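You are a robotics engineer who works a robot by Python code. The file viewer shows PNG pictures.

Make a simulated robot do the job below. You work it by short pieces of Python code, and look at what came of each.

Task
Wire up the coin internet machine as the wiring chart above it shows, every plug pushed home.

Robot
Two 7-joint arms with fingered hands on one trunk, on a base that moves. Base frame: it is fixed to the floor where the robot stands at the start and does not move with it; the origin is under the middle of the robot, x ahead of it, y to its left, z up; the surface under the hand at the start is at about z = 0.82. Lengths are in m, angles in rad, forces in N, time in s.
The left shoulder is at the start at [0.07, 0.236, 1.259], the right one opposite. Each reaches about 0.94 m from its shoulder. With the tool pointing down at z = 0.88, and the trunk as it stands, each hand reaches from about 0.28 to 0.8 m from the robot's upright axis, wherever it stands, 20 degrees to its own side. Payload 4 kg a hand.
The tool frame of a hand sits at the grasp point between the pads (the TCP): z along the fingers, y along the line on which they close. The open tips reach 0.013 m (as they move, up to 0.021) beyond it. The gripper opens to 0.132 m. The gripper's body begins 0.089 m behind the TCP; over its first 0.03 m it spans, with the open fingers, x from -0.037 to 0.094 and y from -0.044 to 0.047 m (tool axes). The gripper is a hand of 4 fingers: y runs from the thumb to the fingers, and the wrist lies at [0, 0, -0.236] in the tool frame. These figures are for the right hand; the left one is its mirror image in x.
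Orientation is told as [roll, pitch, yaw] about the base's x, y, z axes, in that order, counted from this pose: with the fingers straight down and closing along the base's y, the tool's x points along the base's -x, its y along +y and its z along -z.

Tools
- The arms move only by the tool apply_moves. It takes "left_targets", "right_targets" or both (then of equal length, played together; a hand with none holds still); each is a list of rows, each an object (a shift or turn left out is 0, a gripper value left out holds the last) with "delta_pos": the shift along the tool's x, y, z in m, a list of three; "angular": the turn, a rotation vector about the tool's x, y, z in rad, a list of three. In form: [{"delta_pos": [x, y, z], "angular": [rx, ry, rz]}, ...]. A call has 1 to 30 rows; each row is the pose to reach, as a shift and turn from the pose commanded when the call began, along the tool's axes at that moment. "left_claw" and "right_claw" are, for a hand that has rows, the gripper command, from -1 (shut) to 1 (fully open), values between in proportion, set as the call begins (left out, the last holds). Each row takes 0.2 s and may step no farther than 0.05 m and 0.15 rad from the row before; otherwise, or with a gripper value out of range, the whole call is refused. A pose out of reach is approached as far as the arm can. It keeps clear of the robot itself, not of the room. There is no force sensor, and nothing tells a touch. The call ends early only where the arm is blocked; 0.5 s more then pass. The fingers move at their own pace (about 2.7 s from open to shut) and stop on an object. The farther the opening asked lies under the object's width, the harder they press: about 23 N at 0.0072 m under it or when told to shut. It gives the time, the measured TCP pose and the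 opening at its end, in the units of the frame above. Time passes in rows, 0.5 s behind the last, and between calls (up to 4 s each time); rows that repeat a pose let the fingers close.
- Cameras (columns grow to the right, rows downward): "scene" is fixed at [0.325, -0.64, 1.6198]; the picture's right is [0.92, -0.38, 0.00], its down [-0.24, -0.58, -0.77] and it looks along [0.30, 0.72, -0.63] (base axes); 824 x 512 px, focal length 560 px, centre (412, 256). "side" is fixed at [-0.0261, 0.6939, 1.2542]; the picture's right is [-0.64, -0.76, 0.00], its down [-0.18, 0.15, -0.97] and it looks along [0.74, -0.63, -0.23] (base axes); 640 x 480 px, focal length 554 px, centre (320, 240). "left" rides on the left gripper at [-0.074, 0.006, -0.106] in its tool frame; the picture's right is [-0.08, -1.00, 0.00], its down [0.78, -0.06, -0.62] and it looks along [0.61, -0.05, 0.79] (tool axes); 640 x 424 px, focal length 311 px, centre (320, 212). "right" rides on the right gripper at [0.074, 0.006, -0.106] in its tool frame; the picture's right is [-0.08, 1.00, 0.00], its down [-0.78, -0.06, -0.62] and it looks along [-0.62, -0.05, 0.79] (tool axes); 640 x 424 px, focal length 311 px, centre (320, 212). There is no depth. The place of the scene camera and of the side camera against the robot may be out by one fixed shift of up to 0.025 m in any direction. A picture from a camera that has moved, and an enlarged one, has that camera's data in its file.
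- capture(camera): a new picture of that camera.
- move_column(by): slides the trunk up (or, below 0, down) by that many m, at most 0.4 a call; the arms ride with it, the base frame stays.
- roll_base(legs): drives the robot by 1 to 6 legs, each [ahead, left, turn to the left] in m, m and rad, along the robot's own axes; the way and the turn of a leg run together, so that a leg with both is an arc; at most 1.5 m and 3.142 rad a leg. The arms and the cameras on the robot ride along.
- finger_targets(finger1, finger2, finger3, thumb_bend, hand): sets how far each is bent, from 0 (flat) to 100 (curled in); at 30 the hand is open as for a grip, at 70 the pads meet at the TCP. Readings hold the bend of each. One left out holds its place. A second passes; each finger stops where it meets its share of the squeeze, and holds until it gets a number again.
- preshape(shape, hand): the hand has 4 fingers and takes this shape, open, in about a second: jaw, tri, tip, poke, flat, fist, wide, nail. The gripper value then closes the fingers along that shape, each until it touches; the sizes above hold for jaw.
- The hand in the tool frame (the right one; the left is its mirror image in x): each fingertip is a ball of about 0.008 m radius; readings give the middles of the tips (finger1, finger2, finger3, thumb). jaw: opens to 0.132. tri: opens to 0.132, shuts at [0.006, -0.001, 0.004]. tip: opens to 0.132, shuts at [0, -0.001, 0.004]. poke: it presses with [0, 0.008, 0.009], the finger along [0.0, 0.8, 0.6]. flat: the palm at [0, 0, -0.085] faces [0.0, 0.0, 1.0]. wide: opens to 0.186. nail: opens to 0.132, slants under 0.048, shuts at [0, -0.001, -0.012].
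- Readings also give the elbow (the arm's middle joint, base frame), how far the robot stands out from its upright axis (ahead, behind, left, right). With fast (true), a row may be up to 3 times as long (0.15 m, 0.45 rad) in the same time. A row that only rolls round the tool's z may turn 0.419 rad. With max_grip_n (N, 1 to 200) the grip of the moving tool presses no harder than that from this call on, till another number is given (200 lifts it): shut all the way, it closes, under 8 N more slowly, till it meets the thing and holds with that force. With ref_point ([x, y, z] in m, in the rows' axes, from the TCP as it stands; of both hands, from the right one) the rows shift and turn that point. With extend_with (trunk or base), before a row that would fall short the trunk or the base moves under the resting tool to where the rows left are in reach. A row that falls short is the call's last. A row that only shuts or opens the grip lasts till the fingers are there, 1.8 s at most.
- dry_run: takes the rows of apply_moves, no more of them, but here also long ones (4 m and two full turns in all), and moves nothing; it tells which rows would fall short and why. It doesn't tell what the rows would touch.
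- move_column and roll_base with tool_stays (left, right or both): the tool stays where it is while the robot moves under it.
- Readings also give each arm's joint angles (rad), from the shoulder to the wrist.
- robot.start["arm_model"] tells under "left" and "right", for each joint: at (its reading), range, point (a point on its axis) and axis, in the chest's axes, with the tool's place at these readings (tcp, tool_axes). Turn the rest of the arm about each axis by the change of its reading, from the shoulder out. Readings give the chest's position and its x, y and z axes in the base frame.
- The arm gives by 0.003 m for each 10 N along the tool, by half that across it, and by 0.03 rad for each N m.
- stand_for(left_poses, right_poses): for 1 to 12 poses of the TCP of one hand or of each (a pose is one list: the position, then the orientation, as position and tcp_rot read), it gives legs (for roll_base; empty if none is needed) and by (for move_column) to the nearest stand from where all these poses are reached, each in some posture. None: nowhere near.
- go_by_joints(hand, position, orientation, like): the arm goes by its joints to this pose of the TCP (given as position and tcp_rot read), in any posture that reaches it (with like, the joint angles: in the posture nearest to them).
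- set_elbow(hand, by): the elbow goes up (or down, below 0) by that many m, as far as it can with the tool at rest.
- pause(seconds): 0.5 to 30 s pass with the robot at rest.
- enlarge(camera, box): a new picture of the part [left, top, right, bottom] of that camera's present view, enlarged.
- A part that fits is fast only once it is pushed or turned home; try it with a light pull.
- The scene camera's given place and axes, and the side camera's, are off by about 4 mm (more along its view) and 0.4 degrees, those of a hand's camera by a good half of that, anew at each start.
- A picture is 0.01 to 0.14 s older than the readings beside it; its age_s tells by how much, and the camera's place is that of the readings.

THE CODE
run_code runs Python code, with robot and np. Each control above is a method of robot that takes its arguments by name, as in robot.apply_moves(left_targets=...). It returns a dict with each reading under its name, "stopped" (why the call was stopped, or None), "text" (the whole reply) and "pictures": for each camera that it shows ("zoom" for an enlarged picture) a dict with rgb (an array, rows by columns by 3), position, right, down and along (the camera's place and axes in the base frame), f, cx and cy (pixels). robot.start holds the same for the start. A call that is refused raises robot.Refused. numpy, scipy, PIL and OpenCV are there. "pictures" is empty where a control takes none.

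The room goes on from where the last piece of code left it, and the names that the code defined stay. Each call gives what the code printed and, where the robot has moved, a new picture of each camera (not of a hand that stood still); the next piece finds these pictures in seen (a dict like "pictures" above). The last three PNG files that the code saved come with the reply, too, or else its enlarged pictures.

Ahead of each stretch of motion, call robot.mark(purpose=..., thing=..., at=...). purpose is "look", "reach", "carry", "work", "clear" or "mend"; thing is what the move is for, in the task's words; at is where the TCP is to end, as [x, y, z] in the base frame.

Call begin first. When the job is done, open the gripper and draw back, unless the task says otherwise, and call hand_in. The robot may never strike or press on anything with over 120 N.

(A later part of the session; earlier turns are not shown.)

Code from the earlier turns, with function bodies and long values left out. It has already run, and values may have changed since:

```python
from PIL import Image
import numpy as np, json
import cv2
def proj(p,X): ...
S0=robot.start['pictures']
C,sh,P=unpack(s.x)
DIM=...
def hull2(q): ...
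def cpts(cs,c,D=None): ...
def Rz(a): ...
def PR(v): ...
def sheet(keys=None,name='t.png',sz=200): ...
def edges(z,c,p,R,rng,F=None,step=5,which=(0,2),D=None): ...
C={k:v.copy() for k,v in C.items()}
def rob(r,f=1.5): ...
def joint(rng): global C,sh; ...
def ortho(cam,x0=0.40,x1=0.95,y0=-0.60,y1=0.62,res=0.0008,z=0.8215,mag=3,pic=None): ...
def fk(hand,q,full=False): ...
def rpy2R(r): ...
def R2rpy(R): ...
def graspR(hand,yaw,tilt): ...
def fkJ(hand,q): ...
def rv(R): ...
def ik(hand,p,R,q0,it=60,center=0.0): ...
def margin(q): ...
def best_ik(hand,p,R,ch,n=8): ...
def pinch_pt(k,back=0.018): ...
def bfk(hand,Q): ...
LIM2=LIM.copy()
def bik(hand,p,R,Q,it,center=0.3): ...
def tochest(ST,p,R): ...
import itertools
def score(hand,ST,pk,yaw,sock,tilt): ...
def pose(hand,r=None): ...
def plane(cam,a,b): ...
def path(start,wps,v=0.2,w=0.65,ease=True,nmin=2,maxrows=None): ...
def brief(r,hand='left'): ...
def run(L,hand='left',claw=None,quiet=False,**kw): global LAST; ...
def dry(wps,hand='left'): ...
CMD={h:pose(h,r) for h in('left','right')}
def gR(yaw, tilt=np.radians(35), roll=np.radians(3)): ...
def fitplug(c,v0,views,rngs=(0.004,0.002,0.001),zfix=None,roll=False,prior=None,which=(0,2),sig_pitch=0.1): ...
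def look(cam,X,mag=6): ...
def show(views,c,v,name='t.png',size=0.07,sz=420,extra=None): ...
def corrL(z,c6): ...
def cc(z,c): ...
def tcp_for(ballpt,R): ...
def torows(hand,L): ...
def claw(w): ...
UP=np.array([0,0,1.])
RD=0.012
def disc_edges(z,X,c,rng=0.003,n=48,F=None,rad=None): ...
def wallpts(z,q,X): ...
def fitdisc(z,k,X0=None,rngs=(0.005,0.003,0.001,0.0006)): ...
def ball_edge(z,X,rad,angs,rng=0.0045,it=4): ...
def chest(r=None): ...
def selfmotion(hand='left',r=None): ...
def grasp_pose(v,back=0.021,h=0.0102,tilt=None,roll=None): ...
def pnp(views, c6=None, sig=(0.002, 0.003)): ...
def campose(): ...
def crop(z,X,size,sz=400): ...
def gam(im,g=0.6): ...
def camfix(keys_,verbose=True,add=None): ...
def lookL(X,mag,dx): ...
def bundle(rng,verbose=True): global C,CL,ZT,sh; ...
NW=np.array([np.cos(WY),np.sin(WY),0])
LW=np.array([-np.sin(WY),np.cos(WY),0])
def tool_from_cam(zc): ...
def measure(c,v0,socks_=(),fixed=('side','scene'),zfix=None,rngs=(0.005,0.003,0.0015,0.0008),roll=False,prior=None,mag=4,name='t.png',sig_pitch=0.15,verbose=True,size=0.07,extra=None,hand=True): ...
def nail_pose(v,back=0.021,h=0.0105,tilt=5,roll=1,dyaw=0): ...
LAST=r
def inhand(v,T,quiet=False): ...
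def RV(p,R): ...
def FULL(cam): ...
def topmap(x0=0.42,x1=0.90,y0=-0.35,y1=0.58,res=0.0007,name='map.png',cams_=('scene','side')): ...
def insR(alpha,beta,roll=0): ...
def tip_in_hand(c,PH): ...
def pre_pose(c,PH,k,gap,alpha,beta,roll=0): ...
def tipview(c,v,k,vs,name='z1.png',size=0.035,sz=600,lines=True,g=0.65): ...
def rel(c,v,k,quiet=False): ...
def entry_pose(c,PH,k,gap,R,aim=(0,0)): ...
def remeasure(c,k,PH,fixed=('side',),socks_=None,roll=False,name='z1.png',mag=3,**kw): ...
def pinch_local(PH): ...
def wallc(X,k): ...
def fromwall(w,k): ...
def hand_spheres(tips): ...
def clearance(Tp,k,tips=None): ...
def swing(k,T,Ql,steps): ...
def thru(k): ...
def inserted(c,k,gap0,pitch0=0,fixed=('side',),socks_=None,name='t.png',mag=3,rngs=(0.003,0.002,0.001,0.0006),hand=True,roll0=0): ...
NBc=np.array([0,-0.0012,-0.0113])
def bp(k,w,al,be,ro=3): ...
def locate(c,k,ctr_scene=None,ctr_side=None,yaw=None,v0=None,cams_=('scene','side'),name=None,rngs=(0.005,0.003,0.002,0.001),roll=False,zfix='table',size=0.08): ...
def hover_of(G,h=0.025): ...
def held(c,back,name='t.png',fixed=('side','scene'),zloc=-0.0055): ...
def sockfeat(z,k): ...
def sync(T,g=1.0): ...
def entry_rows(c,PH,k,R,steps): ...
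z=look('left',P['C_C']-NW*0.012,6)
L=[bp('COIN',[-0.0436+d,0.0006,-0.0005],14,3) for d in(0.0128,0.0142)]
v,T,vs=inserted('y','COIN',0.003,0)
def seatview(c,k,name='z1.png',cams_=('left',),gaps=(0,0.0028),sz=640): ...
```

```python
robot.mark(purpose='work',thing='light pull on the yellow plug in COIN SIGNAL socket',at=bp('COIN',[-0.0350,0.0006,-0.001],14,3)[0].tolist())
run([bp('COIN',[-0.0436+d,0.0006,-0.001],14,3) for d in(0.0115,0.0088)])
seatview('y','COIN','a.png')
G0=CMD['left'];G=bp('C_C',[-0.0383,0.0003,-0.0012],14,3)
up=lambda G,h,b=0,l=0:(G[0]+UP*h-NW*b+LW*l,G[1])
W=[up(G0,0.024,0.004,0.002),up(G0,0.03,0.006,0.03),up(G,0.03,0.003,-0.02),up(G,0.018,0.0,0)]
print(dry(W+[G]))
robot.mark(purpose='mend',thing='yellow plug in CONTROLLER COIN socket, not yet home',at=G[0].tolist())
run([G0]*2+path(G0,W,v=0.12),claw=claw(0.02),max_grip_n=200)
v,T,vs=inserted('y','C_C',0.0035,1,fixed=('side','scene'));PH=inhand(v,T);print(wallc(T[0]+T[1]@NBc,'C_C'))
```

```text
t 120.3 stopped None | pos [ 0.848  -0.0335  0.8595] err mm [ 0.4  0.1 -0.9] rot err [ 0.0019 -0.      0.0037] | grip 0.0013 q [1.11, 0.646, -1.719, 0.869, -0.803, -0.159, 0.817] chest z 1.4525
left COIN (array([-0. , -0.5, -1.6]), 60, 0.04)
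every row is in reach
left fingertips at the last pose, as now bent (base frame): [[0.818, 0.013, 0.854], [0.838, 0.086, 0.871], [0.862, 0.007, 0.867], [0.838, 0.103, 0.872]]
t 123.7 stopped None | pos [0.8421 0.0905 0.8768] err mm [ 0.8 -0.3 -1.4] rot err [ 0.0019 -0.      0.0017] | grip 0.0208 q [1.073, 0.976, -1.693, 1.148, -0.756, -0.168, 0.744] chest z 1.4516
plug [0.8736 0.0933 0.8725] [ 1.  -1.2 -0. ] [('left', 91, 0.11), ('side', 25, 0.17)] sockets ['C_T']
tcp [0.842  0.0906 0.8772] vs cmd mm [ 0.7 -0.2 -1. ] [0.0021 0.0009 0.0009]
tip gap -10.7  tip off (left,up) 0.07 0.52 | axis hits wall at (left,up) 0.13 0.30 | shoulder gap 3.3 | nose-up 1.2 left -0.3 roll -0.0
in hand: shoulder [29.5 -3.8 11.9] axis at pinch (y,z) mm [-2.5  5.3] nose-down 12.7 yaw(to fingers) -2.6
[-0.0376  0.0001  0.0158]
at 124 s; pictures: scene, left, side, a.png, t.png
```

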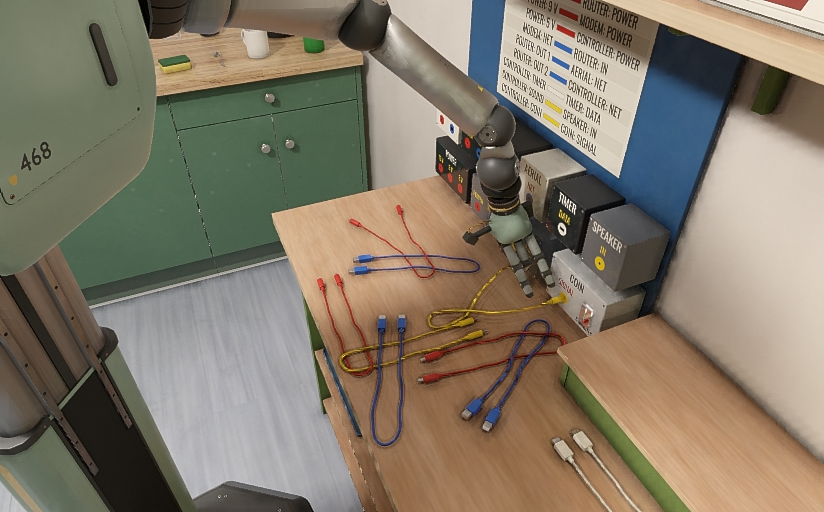

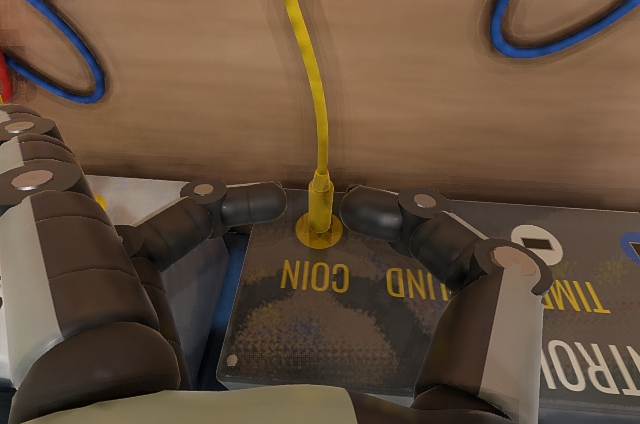

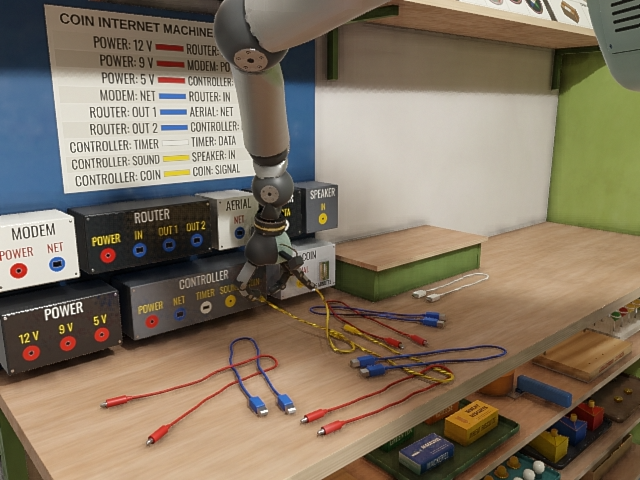

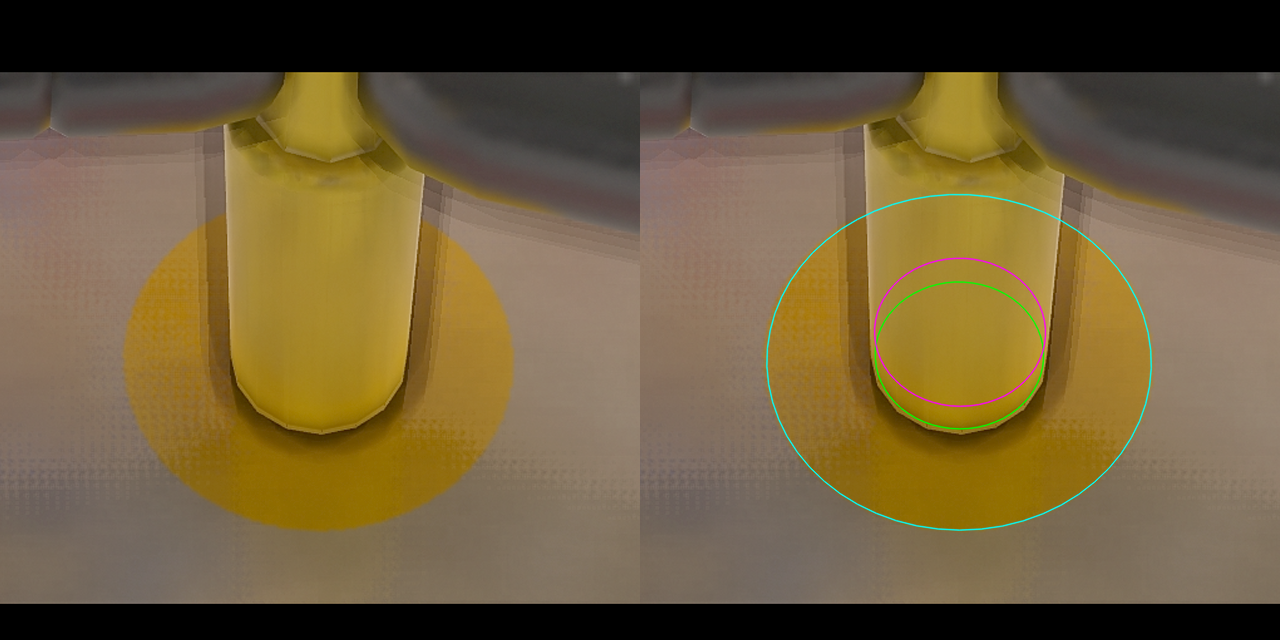

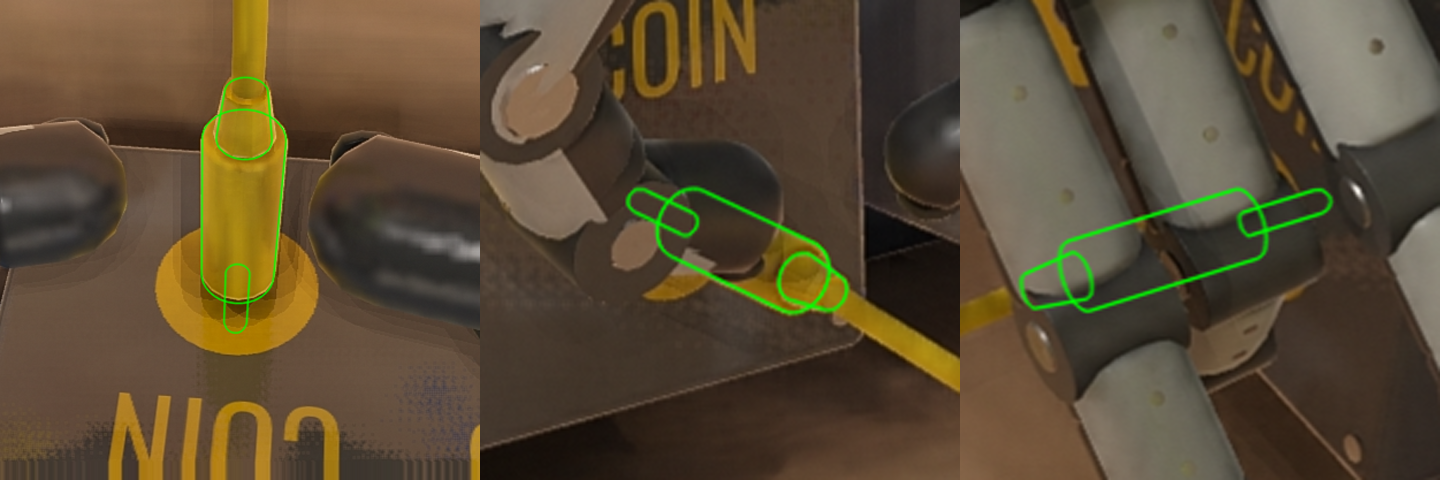

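```python
sync(T,0.7)
G=bp('C_C',[-0.0380,0.0006,-0.0012],14,3)
robot.mark(purpose='reach',thing='neck of the yellow plug in CONTROLLER COIN socket',at=G[0].tolist())
run(path(CMD['left'],[G],v=0.05,nmin=3))
run([G]*3,claw=-1,max_grip_n=20)
L=[bp('C_C',[d,0.0006,-0.0006],14,3) for d in(-0.036,-0.0335,-0.0312,-0.029)]
robot.mark(purpose='work',thing='push the yellow plug home in CONTROLLER COIN socket',at=L[-1][0].tolist())
run(L)
seatview('y','C_C','a.png');print(wallc(pose('left')[0]+pose('left')[1]@NBc,'C_C'))
```

```text
t 124.7 stopped None | pos [0.8412 0.0912 0.8599] err mm [-0.4  0.1 -0.3] rot err [0.0019 0.002  0.0017] | grip 0.0208 q [1.068, 0.939, -1.745, 1.094, -0.705, -0.136, 0.75] chest z 1.4513
t 126.8 stopped None | pos [0.8411 0.0916 0.8599] err mm [-0.5  0.5 -0.3] rot err [ 0.0019 -0.      0.0017] | grip 0.0011 q [1.066, 0.939, -1.745, 1.094, -0.707, -0.138, 0.752] chest z 1.4513
t 128.0 stopped None | pos [0.8466 0.0926 0.8586] err mm [-4.   1.3 -2.2] rot err [0.0029 0.004  0.001 ] | grip 0.0008 q [1.068, 0.922, -1.744, 1.056, -0.712, -0.119, 0.738] chest z 1.4527
left C_C (array([0. , 1.2, 0.3]), 55, 0.06)
[-0.0329  0.0019 -0.0028]
at 128 s; pictures: scene, left, side, a.png
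```

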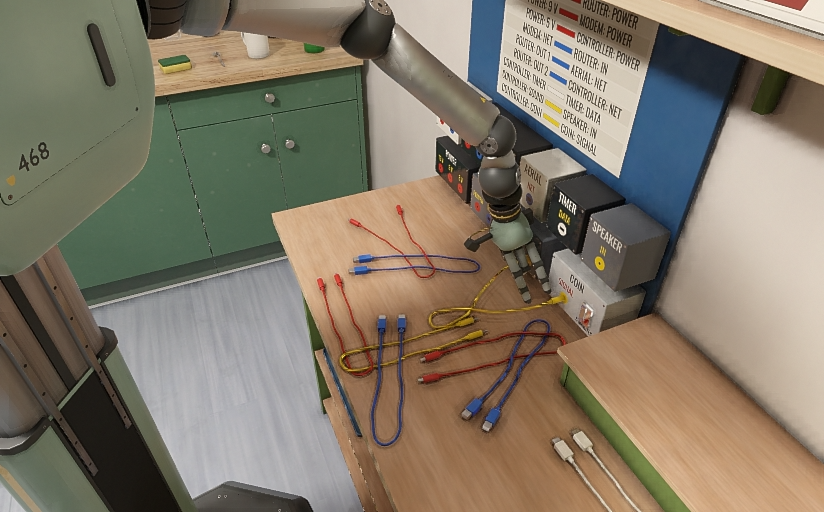

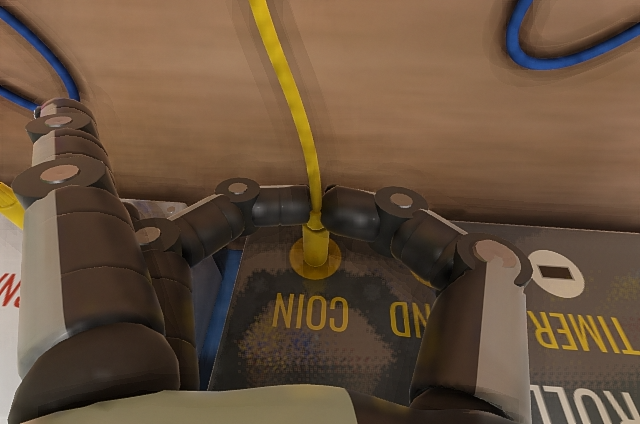

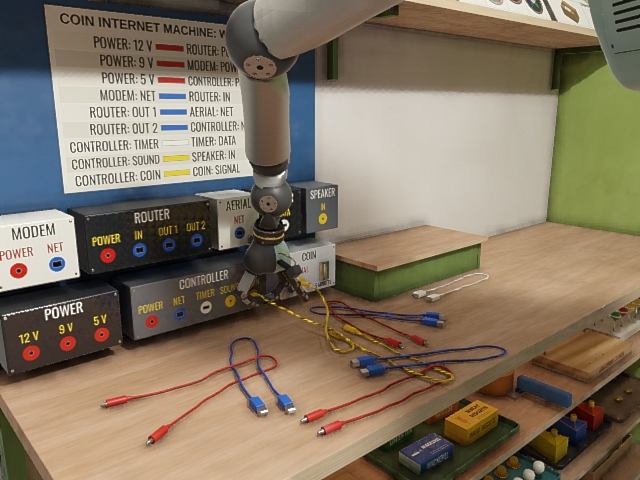

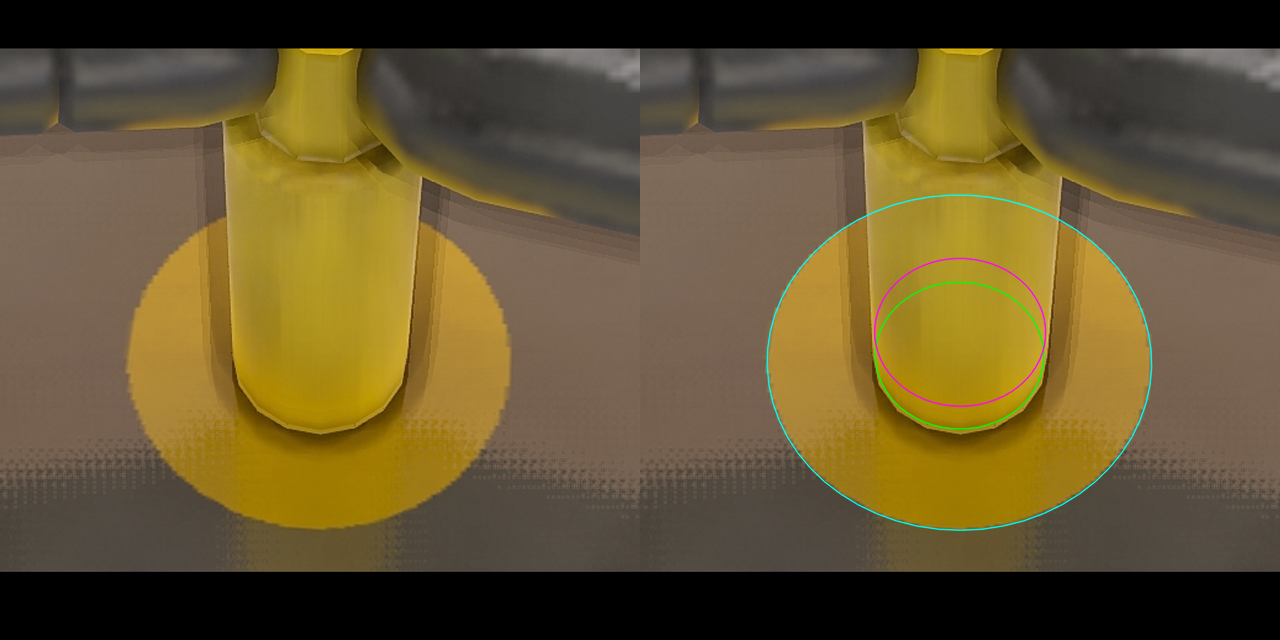

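```python
print(LIM2)
topmap()
```

```text
[[-1.1519  2.9671]
 [-0.3     2.5656]
 [-2.5656  2.5656]
 [ 0.0349  2.5133]
 [-1.4661  1.4661]
 [-2.0071  2.0071]
 [-3.002   3.002 ]]
at 128 s; pictures: map.png
```

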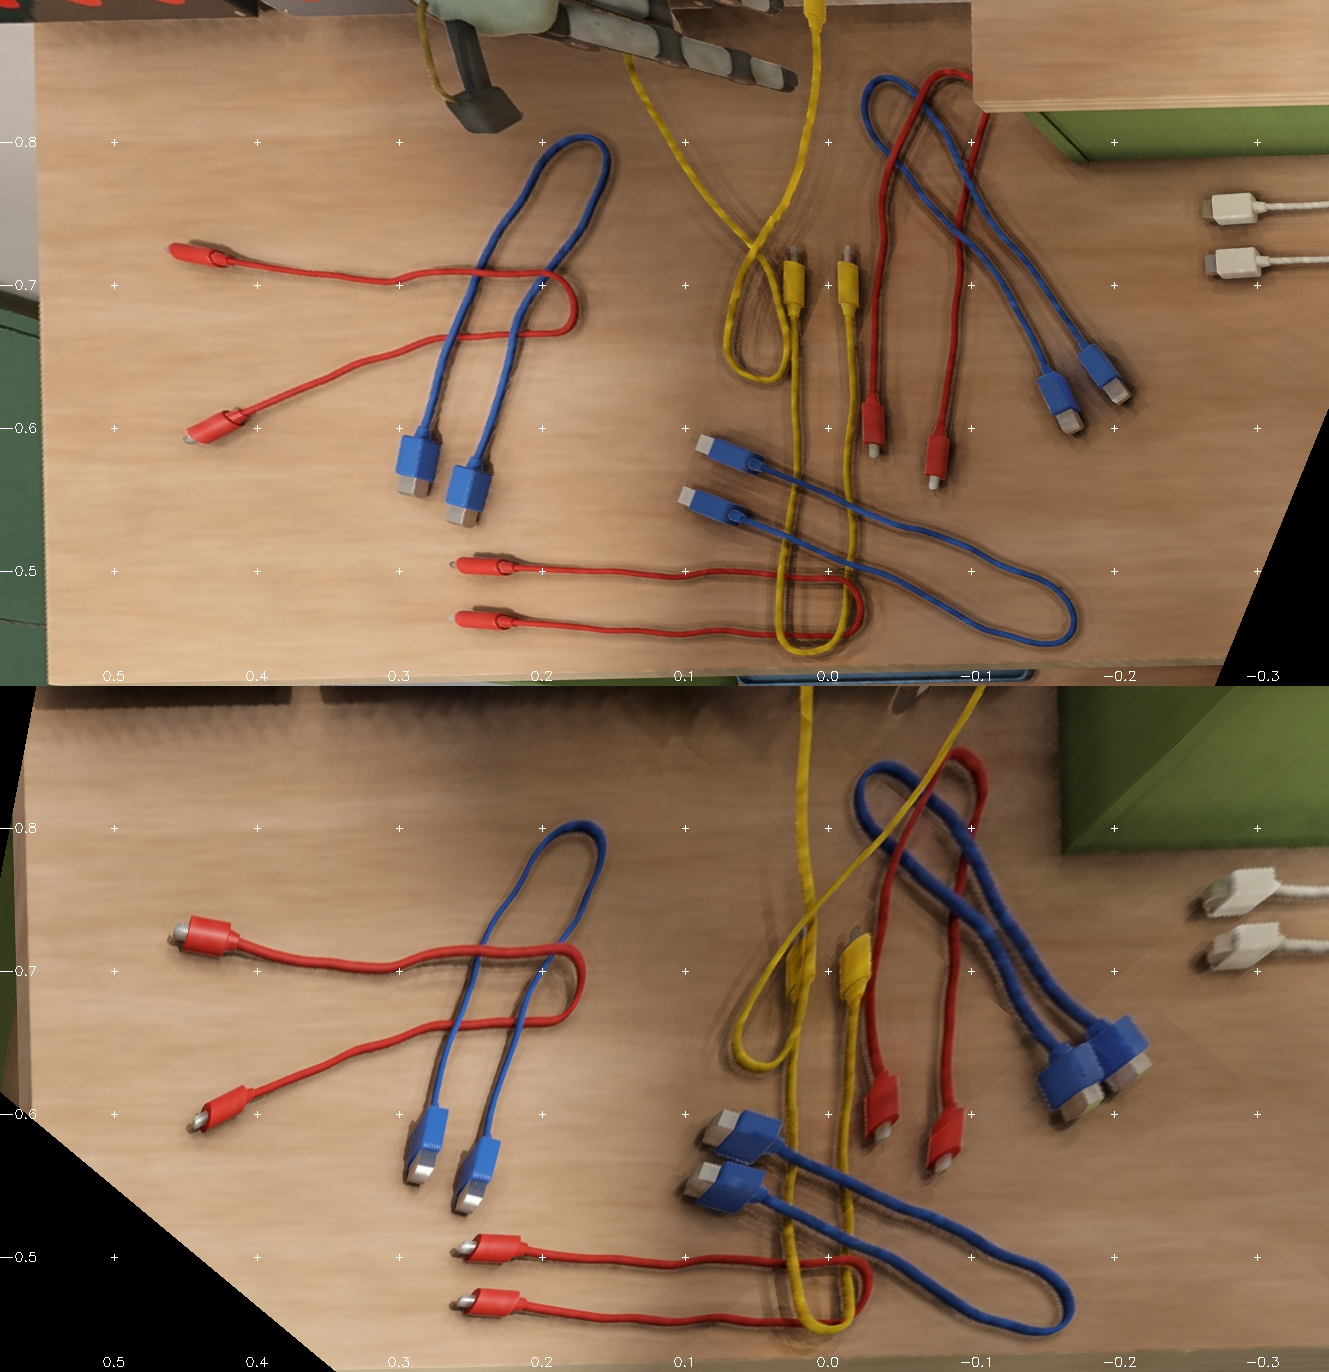

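```python
ims=[]
for X in([0.48,0.01,0.822],[0.54,0.0,0.822],[0.80,-0.07,0.822],[0.69,0.23,0.822]):
    ims.append(np.hstack([cv2.resize(gam(look(c_,np.array(X),6)['rgb'],0.8),(700,460)) for c_ in('scene','side')]))
Image.fromarray(np.vstack(ims[:2])).save('a.png');Image.fromarray(np.vstack(ims[2:])).save('b.png')
```

```text
at 128 s; pictures: a.png, b.png
```

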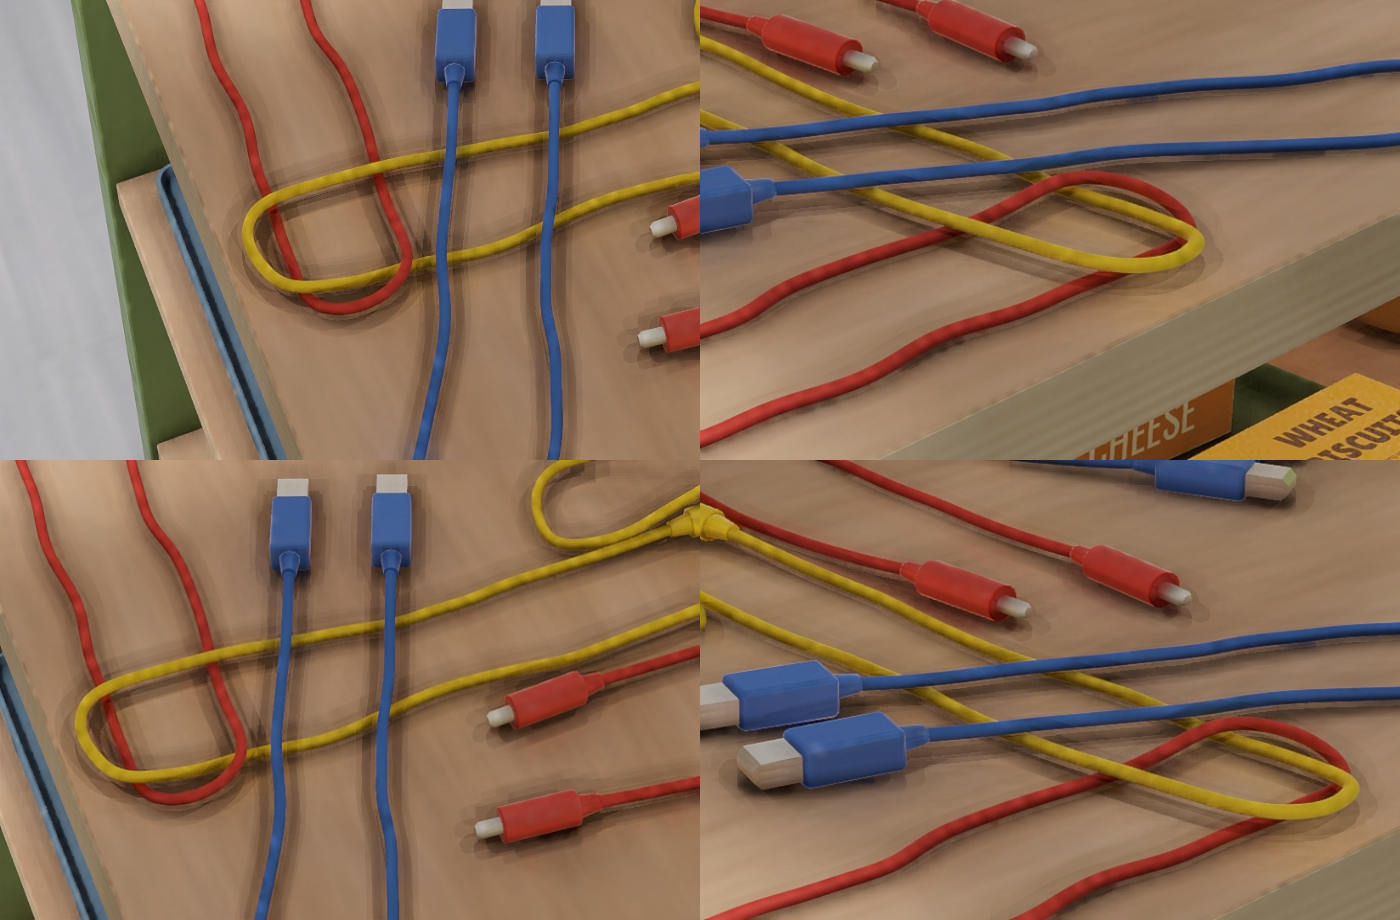

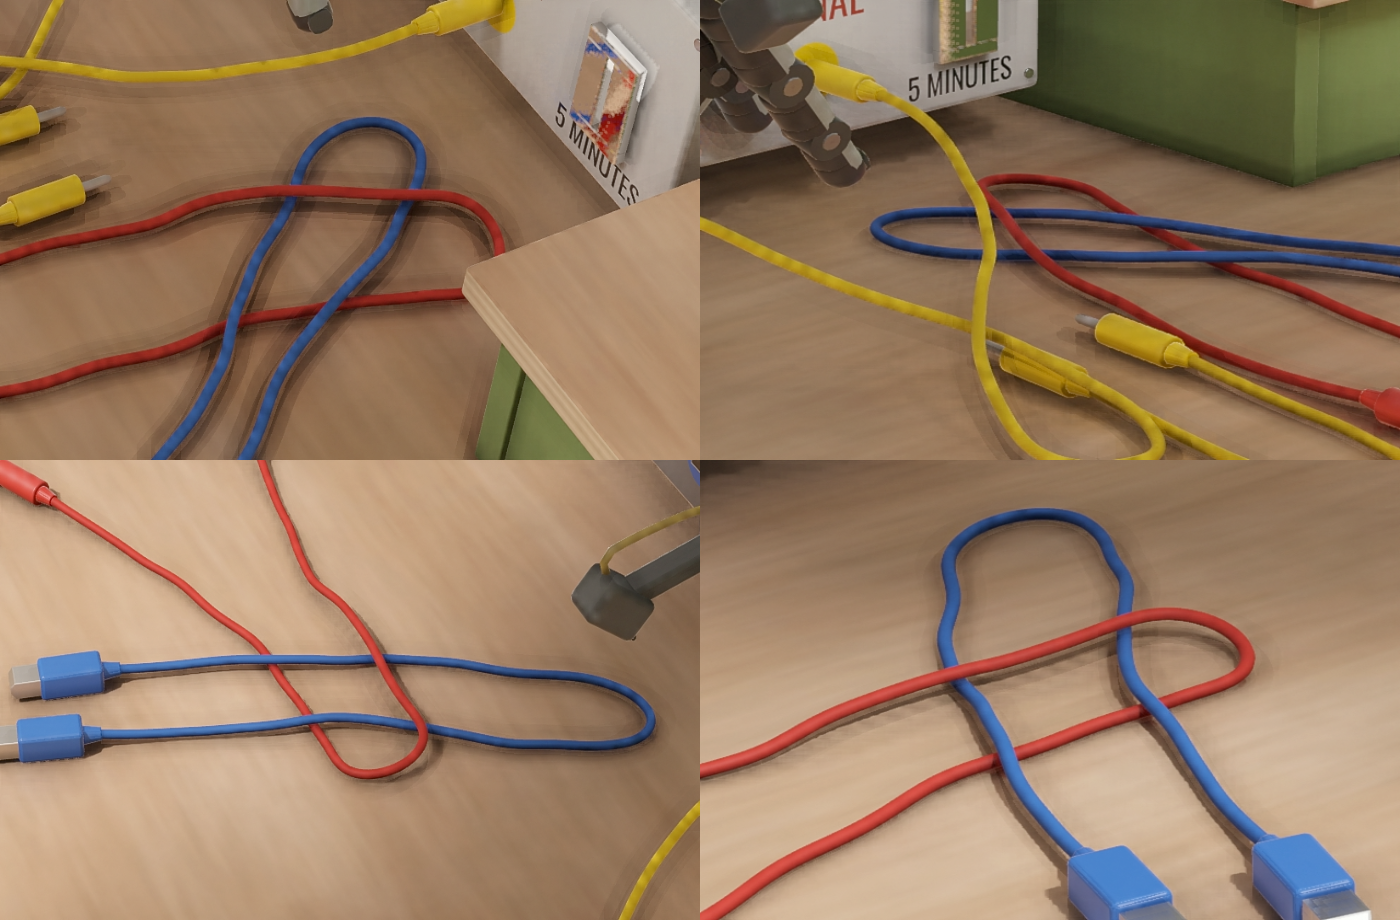

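```python
print(robot.start['stands out'],robot.start['left_position'],robot.start['left_joint angles'],robot.start['right_joint angles'],robot.start['left_elbow'],robot.start['chest position'])
print(C['right'],C['left'])
ST=np.array(list(itertools.product([0.085],[0.1,0.15,0.2,0.25,0.3,0.35],[0.3,0.45,0.6,0.75,0.9],[-0.05,0.03,0.1,0.18])))
jobs=[('Wb',(0.717,-0.298),94,'C_T'),('Wa',(0.68,-0.15),60,'TIM'),('B2',(0.575,0.055),68,'C_N'),('B2b',(0.7,0.2),30,'RT_O2'),('Y2a',(0.69,0.023),0,'C_S'),('Y2b',(0.7,-0.015),0,'SPK'),
('R2',(0.53,0.2),100,'C_P'),('R2b',(0.6,0.3),60,'P5'),('R3',(0.61,-0.033),182,'P12'),('R3b',(0.65,0.2),90,'RT_P'),('R1',(0.722,0.43),85,'P9'),('R1b',(0.6,0.42),118,'MOD_P'),('B1',(0.59,0.28),168,'RT_IN'),('B1b',(0.6,0.3),150,'MOD_N'),('B3',(0.63,-0.158),205,'RT_O1'),('B3b',(0.65,0.0),150,'AER')]
S=np.array([score('right',ST,np.array([*xy,0.825]),np.radians(yw),P[k]-[0.02,0,0.012],np.radians(6)) for n,xy,yw,k in jobs]).T
print([j[0] for j in jobs])
for name,sel in(('all',slice(0,16)),('A',slice(0,6)),('B',slice(6,16))):
    m=np.sort(S[:,sel],1)[:,:2].mean(1);print(name)
    for i in np.argsort(-m)[:6]: print(ST[i],np.round(S[i],2))
```

```text
[0.601, 0.288, 0.517, 0.482] [0.5013, 0.25, 1.155] [2.423, 0.686, -2.121, 1.827, -1.461, 0.616, -2.147] [-0.538, 2.555, 1.07, 1.93, -1.435, 0.817, 1.182] [0.2685, 0.4337, 1.4636] [0.0041, 0.0007, 1.2578]
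[-0.0015 -0.0001  0.0002  0.0023  0.004  -0.0028] [-0.0003 -0.0007  0.0008 -0.0017  0.0005  0.0011]
['Wb', 'Wa', 'B2', 'B2b', 'Y2a', 'Y2b', 'R2', 'R2b', 'R3', 'R3b', 'R1', 'R1b', 'B1', 'B1b', 'B3', 'B3b']
all
[0.085 0.3   0.75  0.1  ] [0.04 0.17 0.44 0.17 0.5  0.21 0.35 0.38 0.41 0.24 0.36 0.24 0.23 0.25 0.02 0.14]
[0.085 0.25  0.9   0.1  ] [-0.12  0.27  0.44  0.12  0.54  0.38  0.32  0.39  0.38  0.22  0.37  0.23  0.19  0.24  0.15  0.15]
[0.085 0.3   0.9   0.1  ] [-0.22  0.14  0.49  0.12  0.59  0.41  0.31  0.41  0.36  0.19  0.38  0.24  0.15  0.23  0.12  0.2 ]
[0.085 0.25  0.9   0.18 ] [-0.31  0.37  0.6   0.34  0.74  0.51  0.54  0.51  0.05  0.32  0.43  0.29  0.32  0.3   0.32  0.4 ]
[0.085 0.2   0.9   0.1  ] [ 0.3   0.21  0.4   0.15  0.5   0.33  0.34  0.37 -0.76  0.23  0.37  0.27  0.21  0.23  0.18  0.12]
[0.085 0.3   0.75  0.18 ] [-0.71  0.43  0.59  0.34  0.68  0.5   0.55  0.5   0.    0.32  0.39  0.29  0.33  0.31  0.12  0.37]
A
[0.085 0.15  0.9   0.18 ] [ 0.57  0.41  0.54  0.32  0.63  0.51  0.5   0.26 -6.25  0.3   0.03  0.32  0.31  0.24  0.31  0.34]
[0.085 0.2   0.75  0.18 ] [ 0.55  0.38  0.52  0.33  0.59  0.43  0.5   0.29 -6.19  0.3   0.04  0.31  0.32  0.23  0.15  0.34]
[0.085 0.2   0.6   0.18 ] [ 0.51  0.36  0.45  0.33  0.54  0.39  0.08 -9.   -1.34  0.34 -0.79 -5.72  0.3   0.22  0.09  0.35]
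[0.085 0.1   0.9   0.18 ] [ 0.54  0.37  0.51  0.32  0.58  0.46  0.4   0.07 -1.31  0.31 -0.81 -5.45  0.3   0.25  0.31  0.33]
[0.085 0.15  0.75  0.18 ] [ 0.52  0.36  0.5   0.33  0.56  0.41  0.33  0.06 -1.3   0.32 -0.72 -0.24  0.3   0.23  0.21  0.33]
[0.085 0.1   0.75  0.18 ] [ 0.5   0.34  0.36  0.32  0.53  0.38  0.24 -4.88 -5.8   0.22 -1.26 -1.06  0.31 -0.27  0.28  0.33]
B
[0.085 0.35  0.9   0.18 ] [-2.47  0.22  0.54  0.41  0.66  0.44  0.56  0.58  0.5   0.32  0.54  0.31  0.34  0.32  0.37  0.5 ]
[0.085 0.3   0.9   0.18 ] [-1.69  0.3   0.57  0.37  0.7   0.42  0.54  0.54  0.42  0.32  0.51  0.3   0.32  0.31  0.34  0.45]
[0.085 0.35  0.75  0.18 ] [-1.81  0.46  0.6   0.36  0.73  0.54  0.58  0.52  0.38  0.33  0.5   0.31  0.33  0.32  0.17  0.4 ]
[0.085 0.25  0.9   0.18 ] [-0.31  0.37  0.6   0.34  0.74  0.51  0.54  0.51  0.05  0.32  0.43  0.29  0.32  0.3   0.32  0.4 ]
[0.085 0.25  0.9   0.1  ] [-0.12  0.27  0.44  0.12  0.54  0.38  0.32  0.39  0.38  0.22  0.37  0.23  0.19  0.24  0.15  0.15]
[0.085 0.3   0.9   0.1  ] [-0.22  0.14  0.49  0.12  0.59  0.41  0.31  0.41  0.36  0.19  0.38  0.24  0.15  0.23  0.12  0.2 ]
at 128 s; pictures: none, as the robot has not moved
```

```python
f=FULL('scene');im=cv2.resize(gam(f['rgb'],0.7),None,fx=1.5,fy=1.5)
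for zz,col in((0.0,(255,0,0)),(0.3,(0,255,0))):
    for r_ in(0.288,0.35):
        a=np.linspace(0,6.3,90);X=np.c_[0.09+r_*np.cos(a),0.003+r_*np.sin(a),np.full(90,zz)]
        cv2.polylines(im,[np.int32(proj(f,X)*1.5)],False,col,1)
for x in(0.43,):
    for zz in(0,0.3,0.82):
        cv2.polylines(im,[np.int32(proj(f,np.array([[x,-0.3,zz],[x-0.012,0.55,zz]]))*1.5)],False,(255,255,0),1)
Image.fromarray(np.vstack([im,cv2.resize(gam(S0['scene']['rgb'],0.7),None,fx=1.5,fy=1.5)])).save('a.png')
```

```text
at 128 s; pictures: a.png
```

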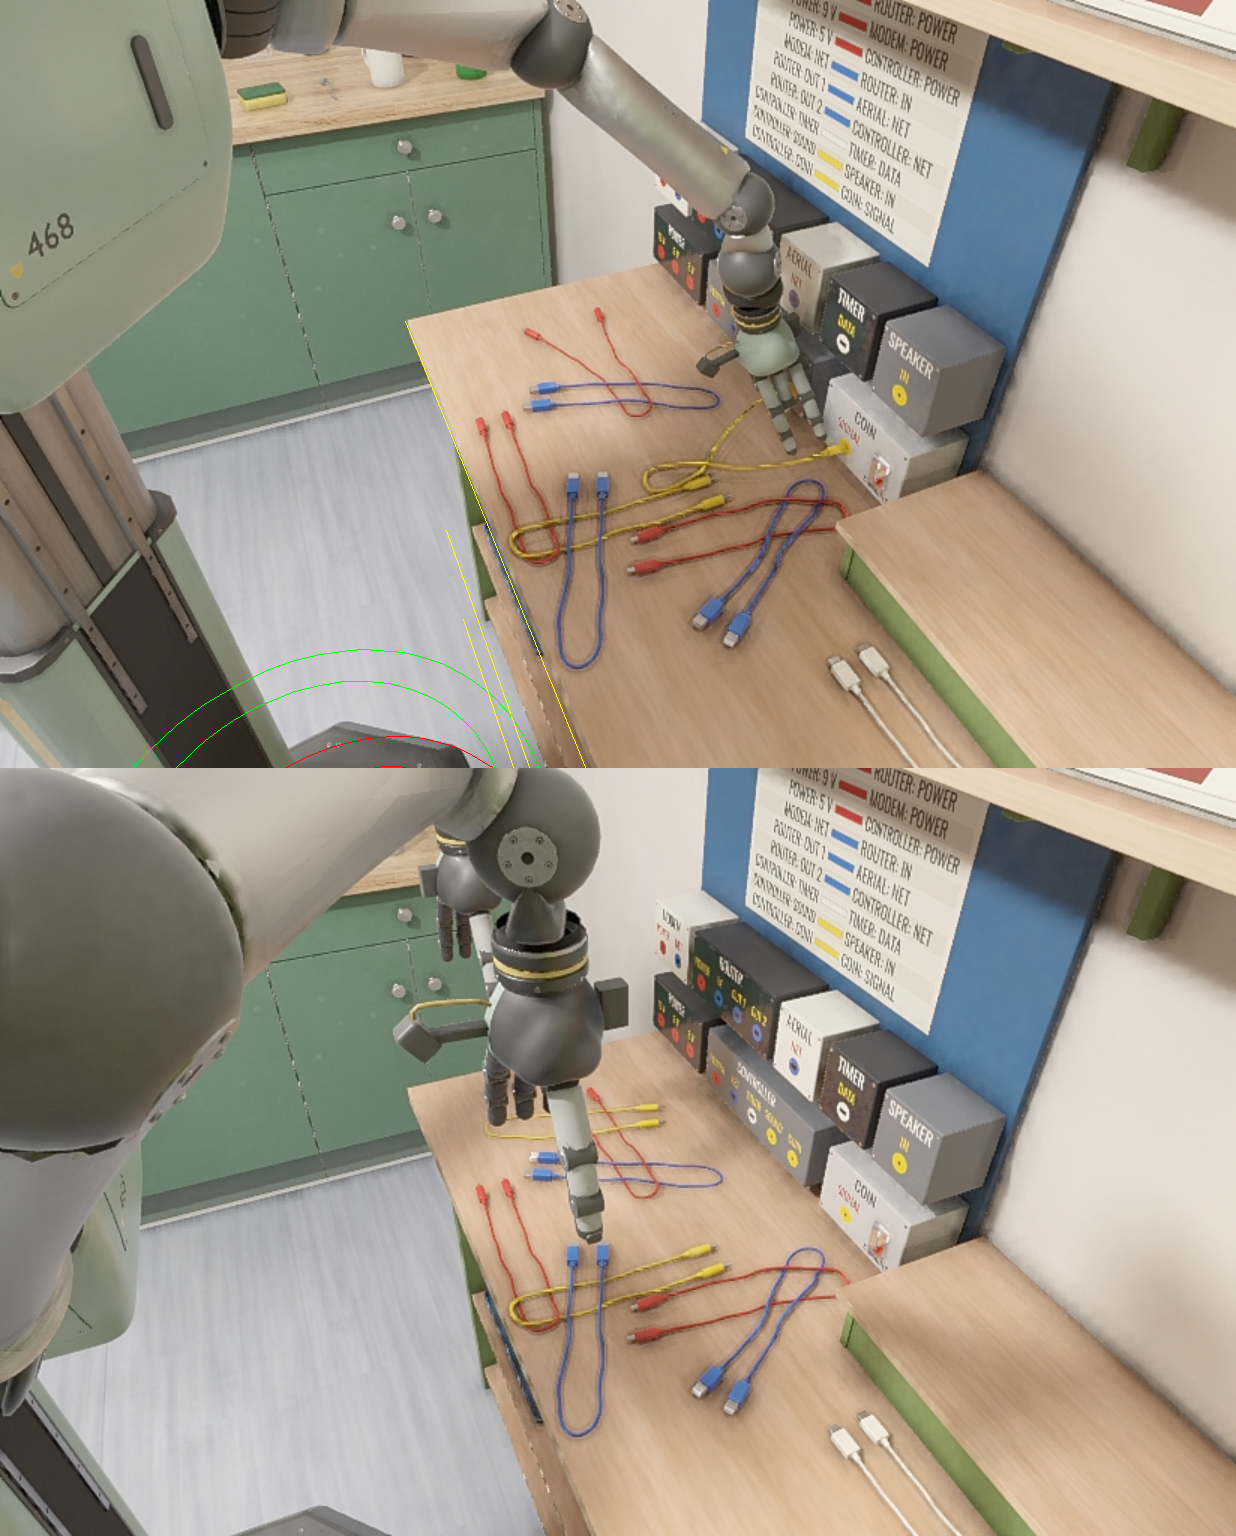

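```python
pt,Rt=pose('right',robot.start);print(pt,Rt)
ims=[]
for cam,(p_,R_),sg in(('scene',(pt,Rt),-1),):
    z=cc(S0[cam],cam);im=cv2.resize(gam(z['rgb'],0.7),None,fx=4,fy=4,interpolation=cv2.INTER_CUBIC)
    for x in(0,0.04,0.05,0.06):
        cv2.polylines(im,[np.int32(proj(z,p_+np.array([[sg*x,0,0],[sg*x,0,-0.24]])@R_.T)*4)],False,(0,255,0),1)
    for zz in(-0.1,-0.12,-0.14,-0.16,-0.18):
        cv2.polylines(im,[np.int32(proj(z,p_+np.array([[0,0,zz],[sg*0.06,0,zz]])@R_.T)*4)],False,(255,0,0),1)
    Image.fromarray(im[200:1400,900:2000]).save('a.png')
p_,R_=pose('left');ims=[]
for cam in('scene','side'):
    z=look(cam,p_+R_@[0,0,-0.12],3);im=gam(z['rgb'],0.7)
    for x in(0,0.04,0.05,0.06):
        cv2.polylines(im,[np.int32(proj(z,p_+np.array([[x,0,0],[x,0,-0.24]])@R_.T))],False,(0,255,0),1)
    ims.append(cv2.resize(im,(900,int(900*im.shape[0]/im.shape[1]))))
Image.fromarray(np.vstack(ims)).save('b.png')
```

```text
[ 0.447  -0.188   1.2194] [[-1.     0.    -0.002]
 [ 0.     1.     0.   ]
 [ 0.002  0.    -1.   ]]
at 128 s; pictures: a.png, b.png
```

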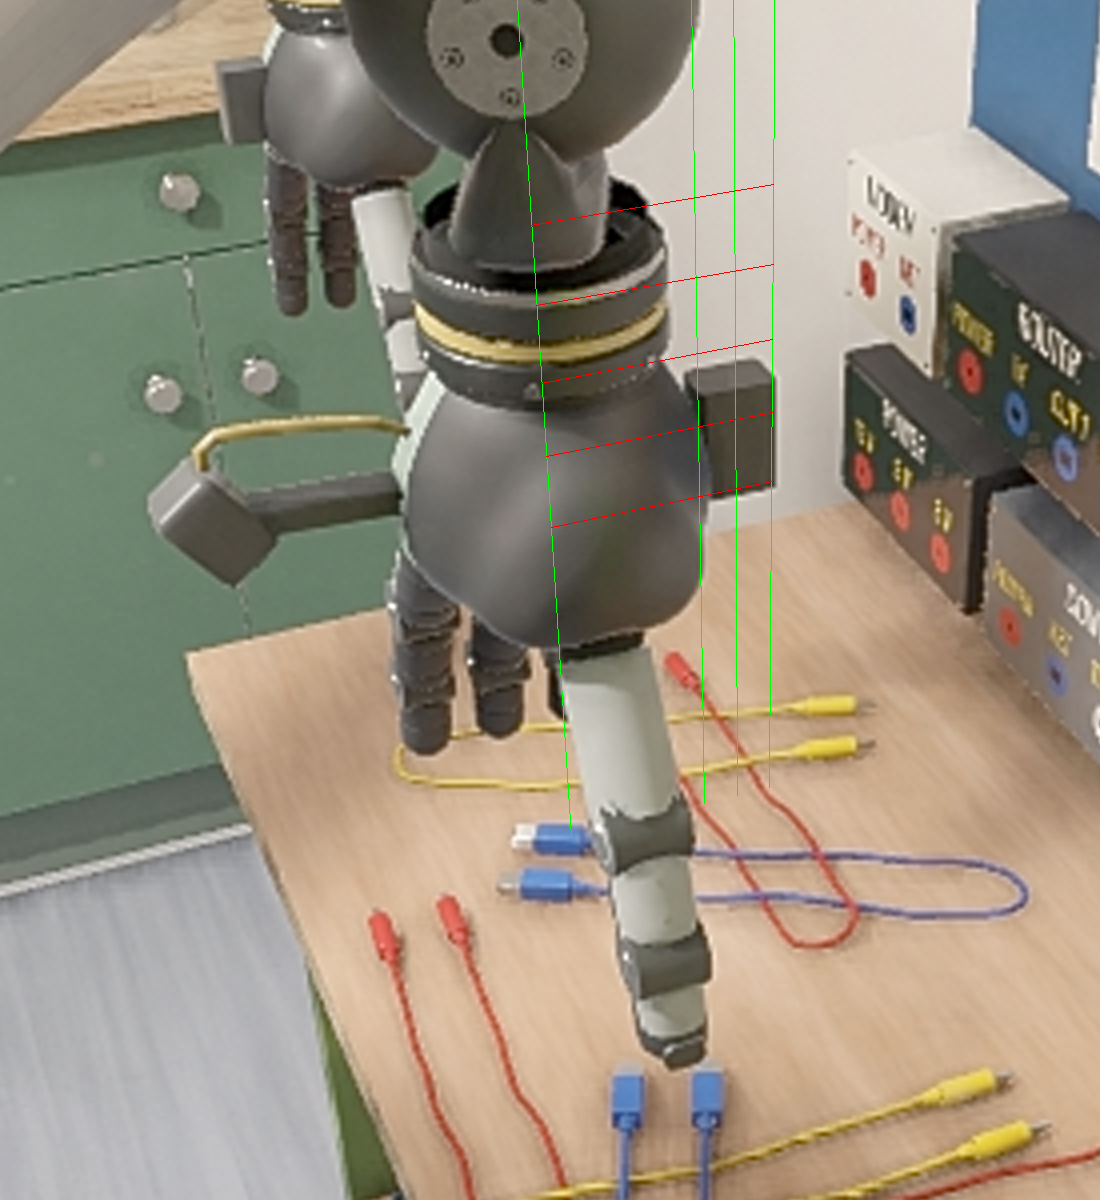

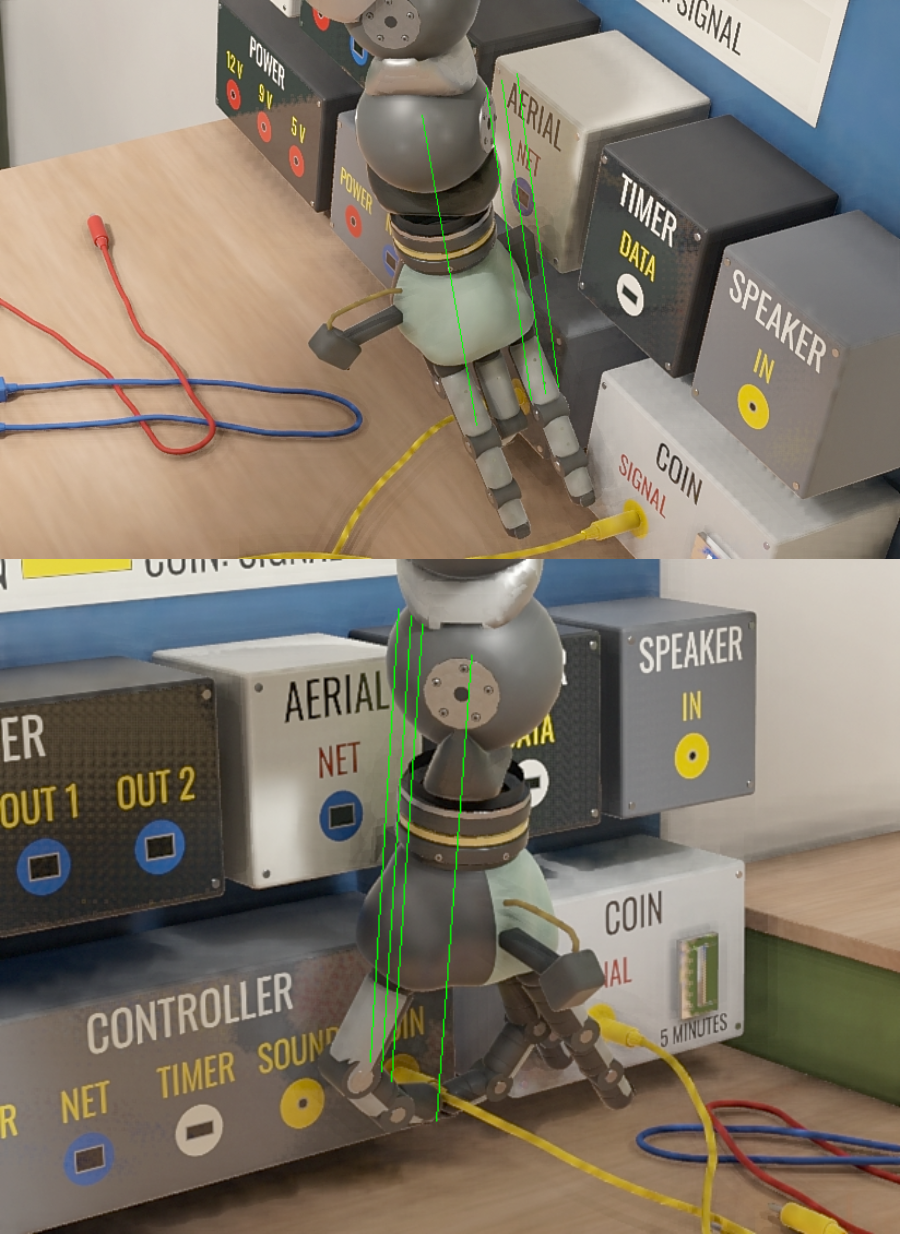

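```python
LREF=vs[0]
robot.mark(purpose='work',thing='light pull on the yellow plug in CONTROLLER COIN socket',at=bp('C_C',[-0.0345,0.0006,-0.001],14,3)[0].tolist())
run([bp('C_C',[d,0.0006,-0.001],14,3) for d in(-0.0318,-0.0345)])
seatview('y','C_C','a.png')
G0=CMD['left']
PK=(np.array([0.60,0.33,1.0]),gR(0.2,np.radians(10),0))
W=[up(G0,0.03,0.012),up(G0,0.08,0.07,0.04),PK]
print(dry(W))
robot.mark(purpose='clear',thing='yellow plug in CONTROLLER COIN socket',at=PK[0].tolist())
run([G0]*2+path(G0,W,v=0.18),claw=1,max_grip_n=200)
print(LAST['text'])
```

```text
t 128.6 stopped None | pos [0.8461 0.0924 0.8588] err mm [ 1.   1.2 -1.6] rot err [0.0019 0.001  0.0027] | grip 0.0007 q [1.066, 0.93, -1.74, 1.073, -0.71, -0.129, 0.742] chest z 1.4517
left C_C (array([-0. , -0.3,  0.3]), 57, 0.07)
every row is in reach
left fingertips at the last pose, as now bent (base frame): [[0.595, 0.238, 0.997], [0.599, 0.324, 1.011], [0.639, 0.25, 1.004], [0.595, 0.34, 1.013]]
t 133.5 stopped None | pos [0.5993 0.3289 0.9994] err mm [-0.7 -1.1 -0.6] rot err [-0.0067 -0.0018 -0.0016] | grip 0.1311 q [1.054, 1.95, -1.782, 2.133, -0.756, -0.316, 0.874] chest z 1.4485
t: 133.5
left_position: [0.5993, 0.3289, 0.9994]
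left_tcp_rot: [0.007, 0.175, -2.942]
left_grip_width: 0.1311
left_shape: nail
left_bend: [2.0, 30.0, 1.0, 30.0]
left_fingertips: [[-0.0235, 0.0999, -0.0103], [-0.0002, 0.0746, 0.0045], [0.0222, 0.1025, -0.0117], [0.0001, -0.0768, 0.0032]]
left_joint angles: [1.054, 1.95, -1.782, 2.133, -0.756, -0.316, 0.874]
left_elbow: [0.396, 0.4783, 1.4921]
right_position: [-0.1424, -0.5919, 1.2404]
right_tcp_rot: [0.002, 0.003, -1.808]
right_grip_width: 0.1319
right_shape: jaw
right_bend: [30.0, 30.0, 30.0, 30.0]
right_fingertips: [[0.0238, 0.0742, 0.0055], [0.0009, 0.0741, 0.0046], [-0.023, 0.0739, 0.005], [0.0011, -0.0751, 0.0041]]
right_joint angles: [0.763, 2.447, -1.114, 2.087, -1.148, 0.445, 1.082]
right_elbow: [-0.2594, -0.3406, 1.6369]
left joints allow a turn about the tool's z of: [3.84, -2.094]
trunk travel left (down, up): [-0.931, 0.009]
robot x, y, heading: [0.0902, 0.0028, -0.606]
stands out: [0.333, 0.288, 0.632, 0.665]
chest position: [0.0892, 0.0013, 1.4485]
chest axes: [[0.82, -0.5723, -0.0002], [0.5723, 0.82, -0.0001], [0.0002, -0.0001, 1.0]]
at 134 s; pictures: scene, left, side, a.png
```

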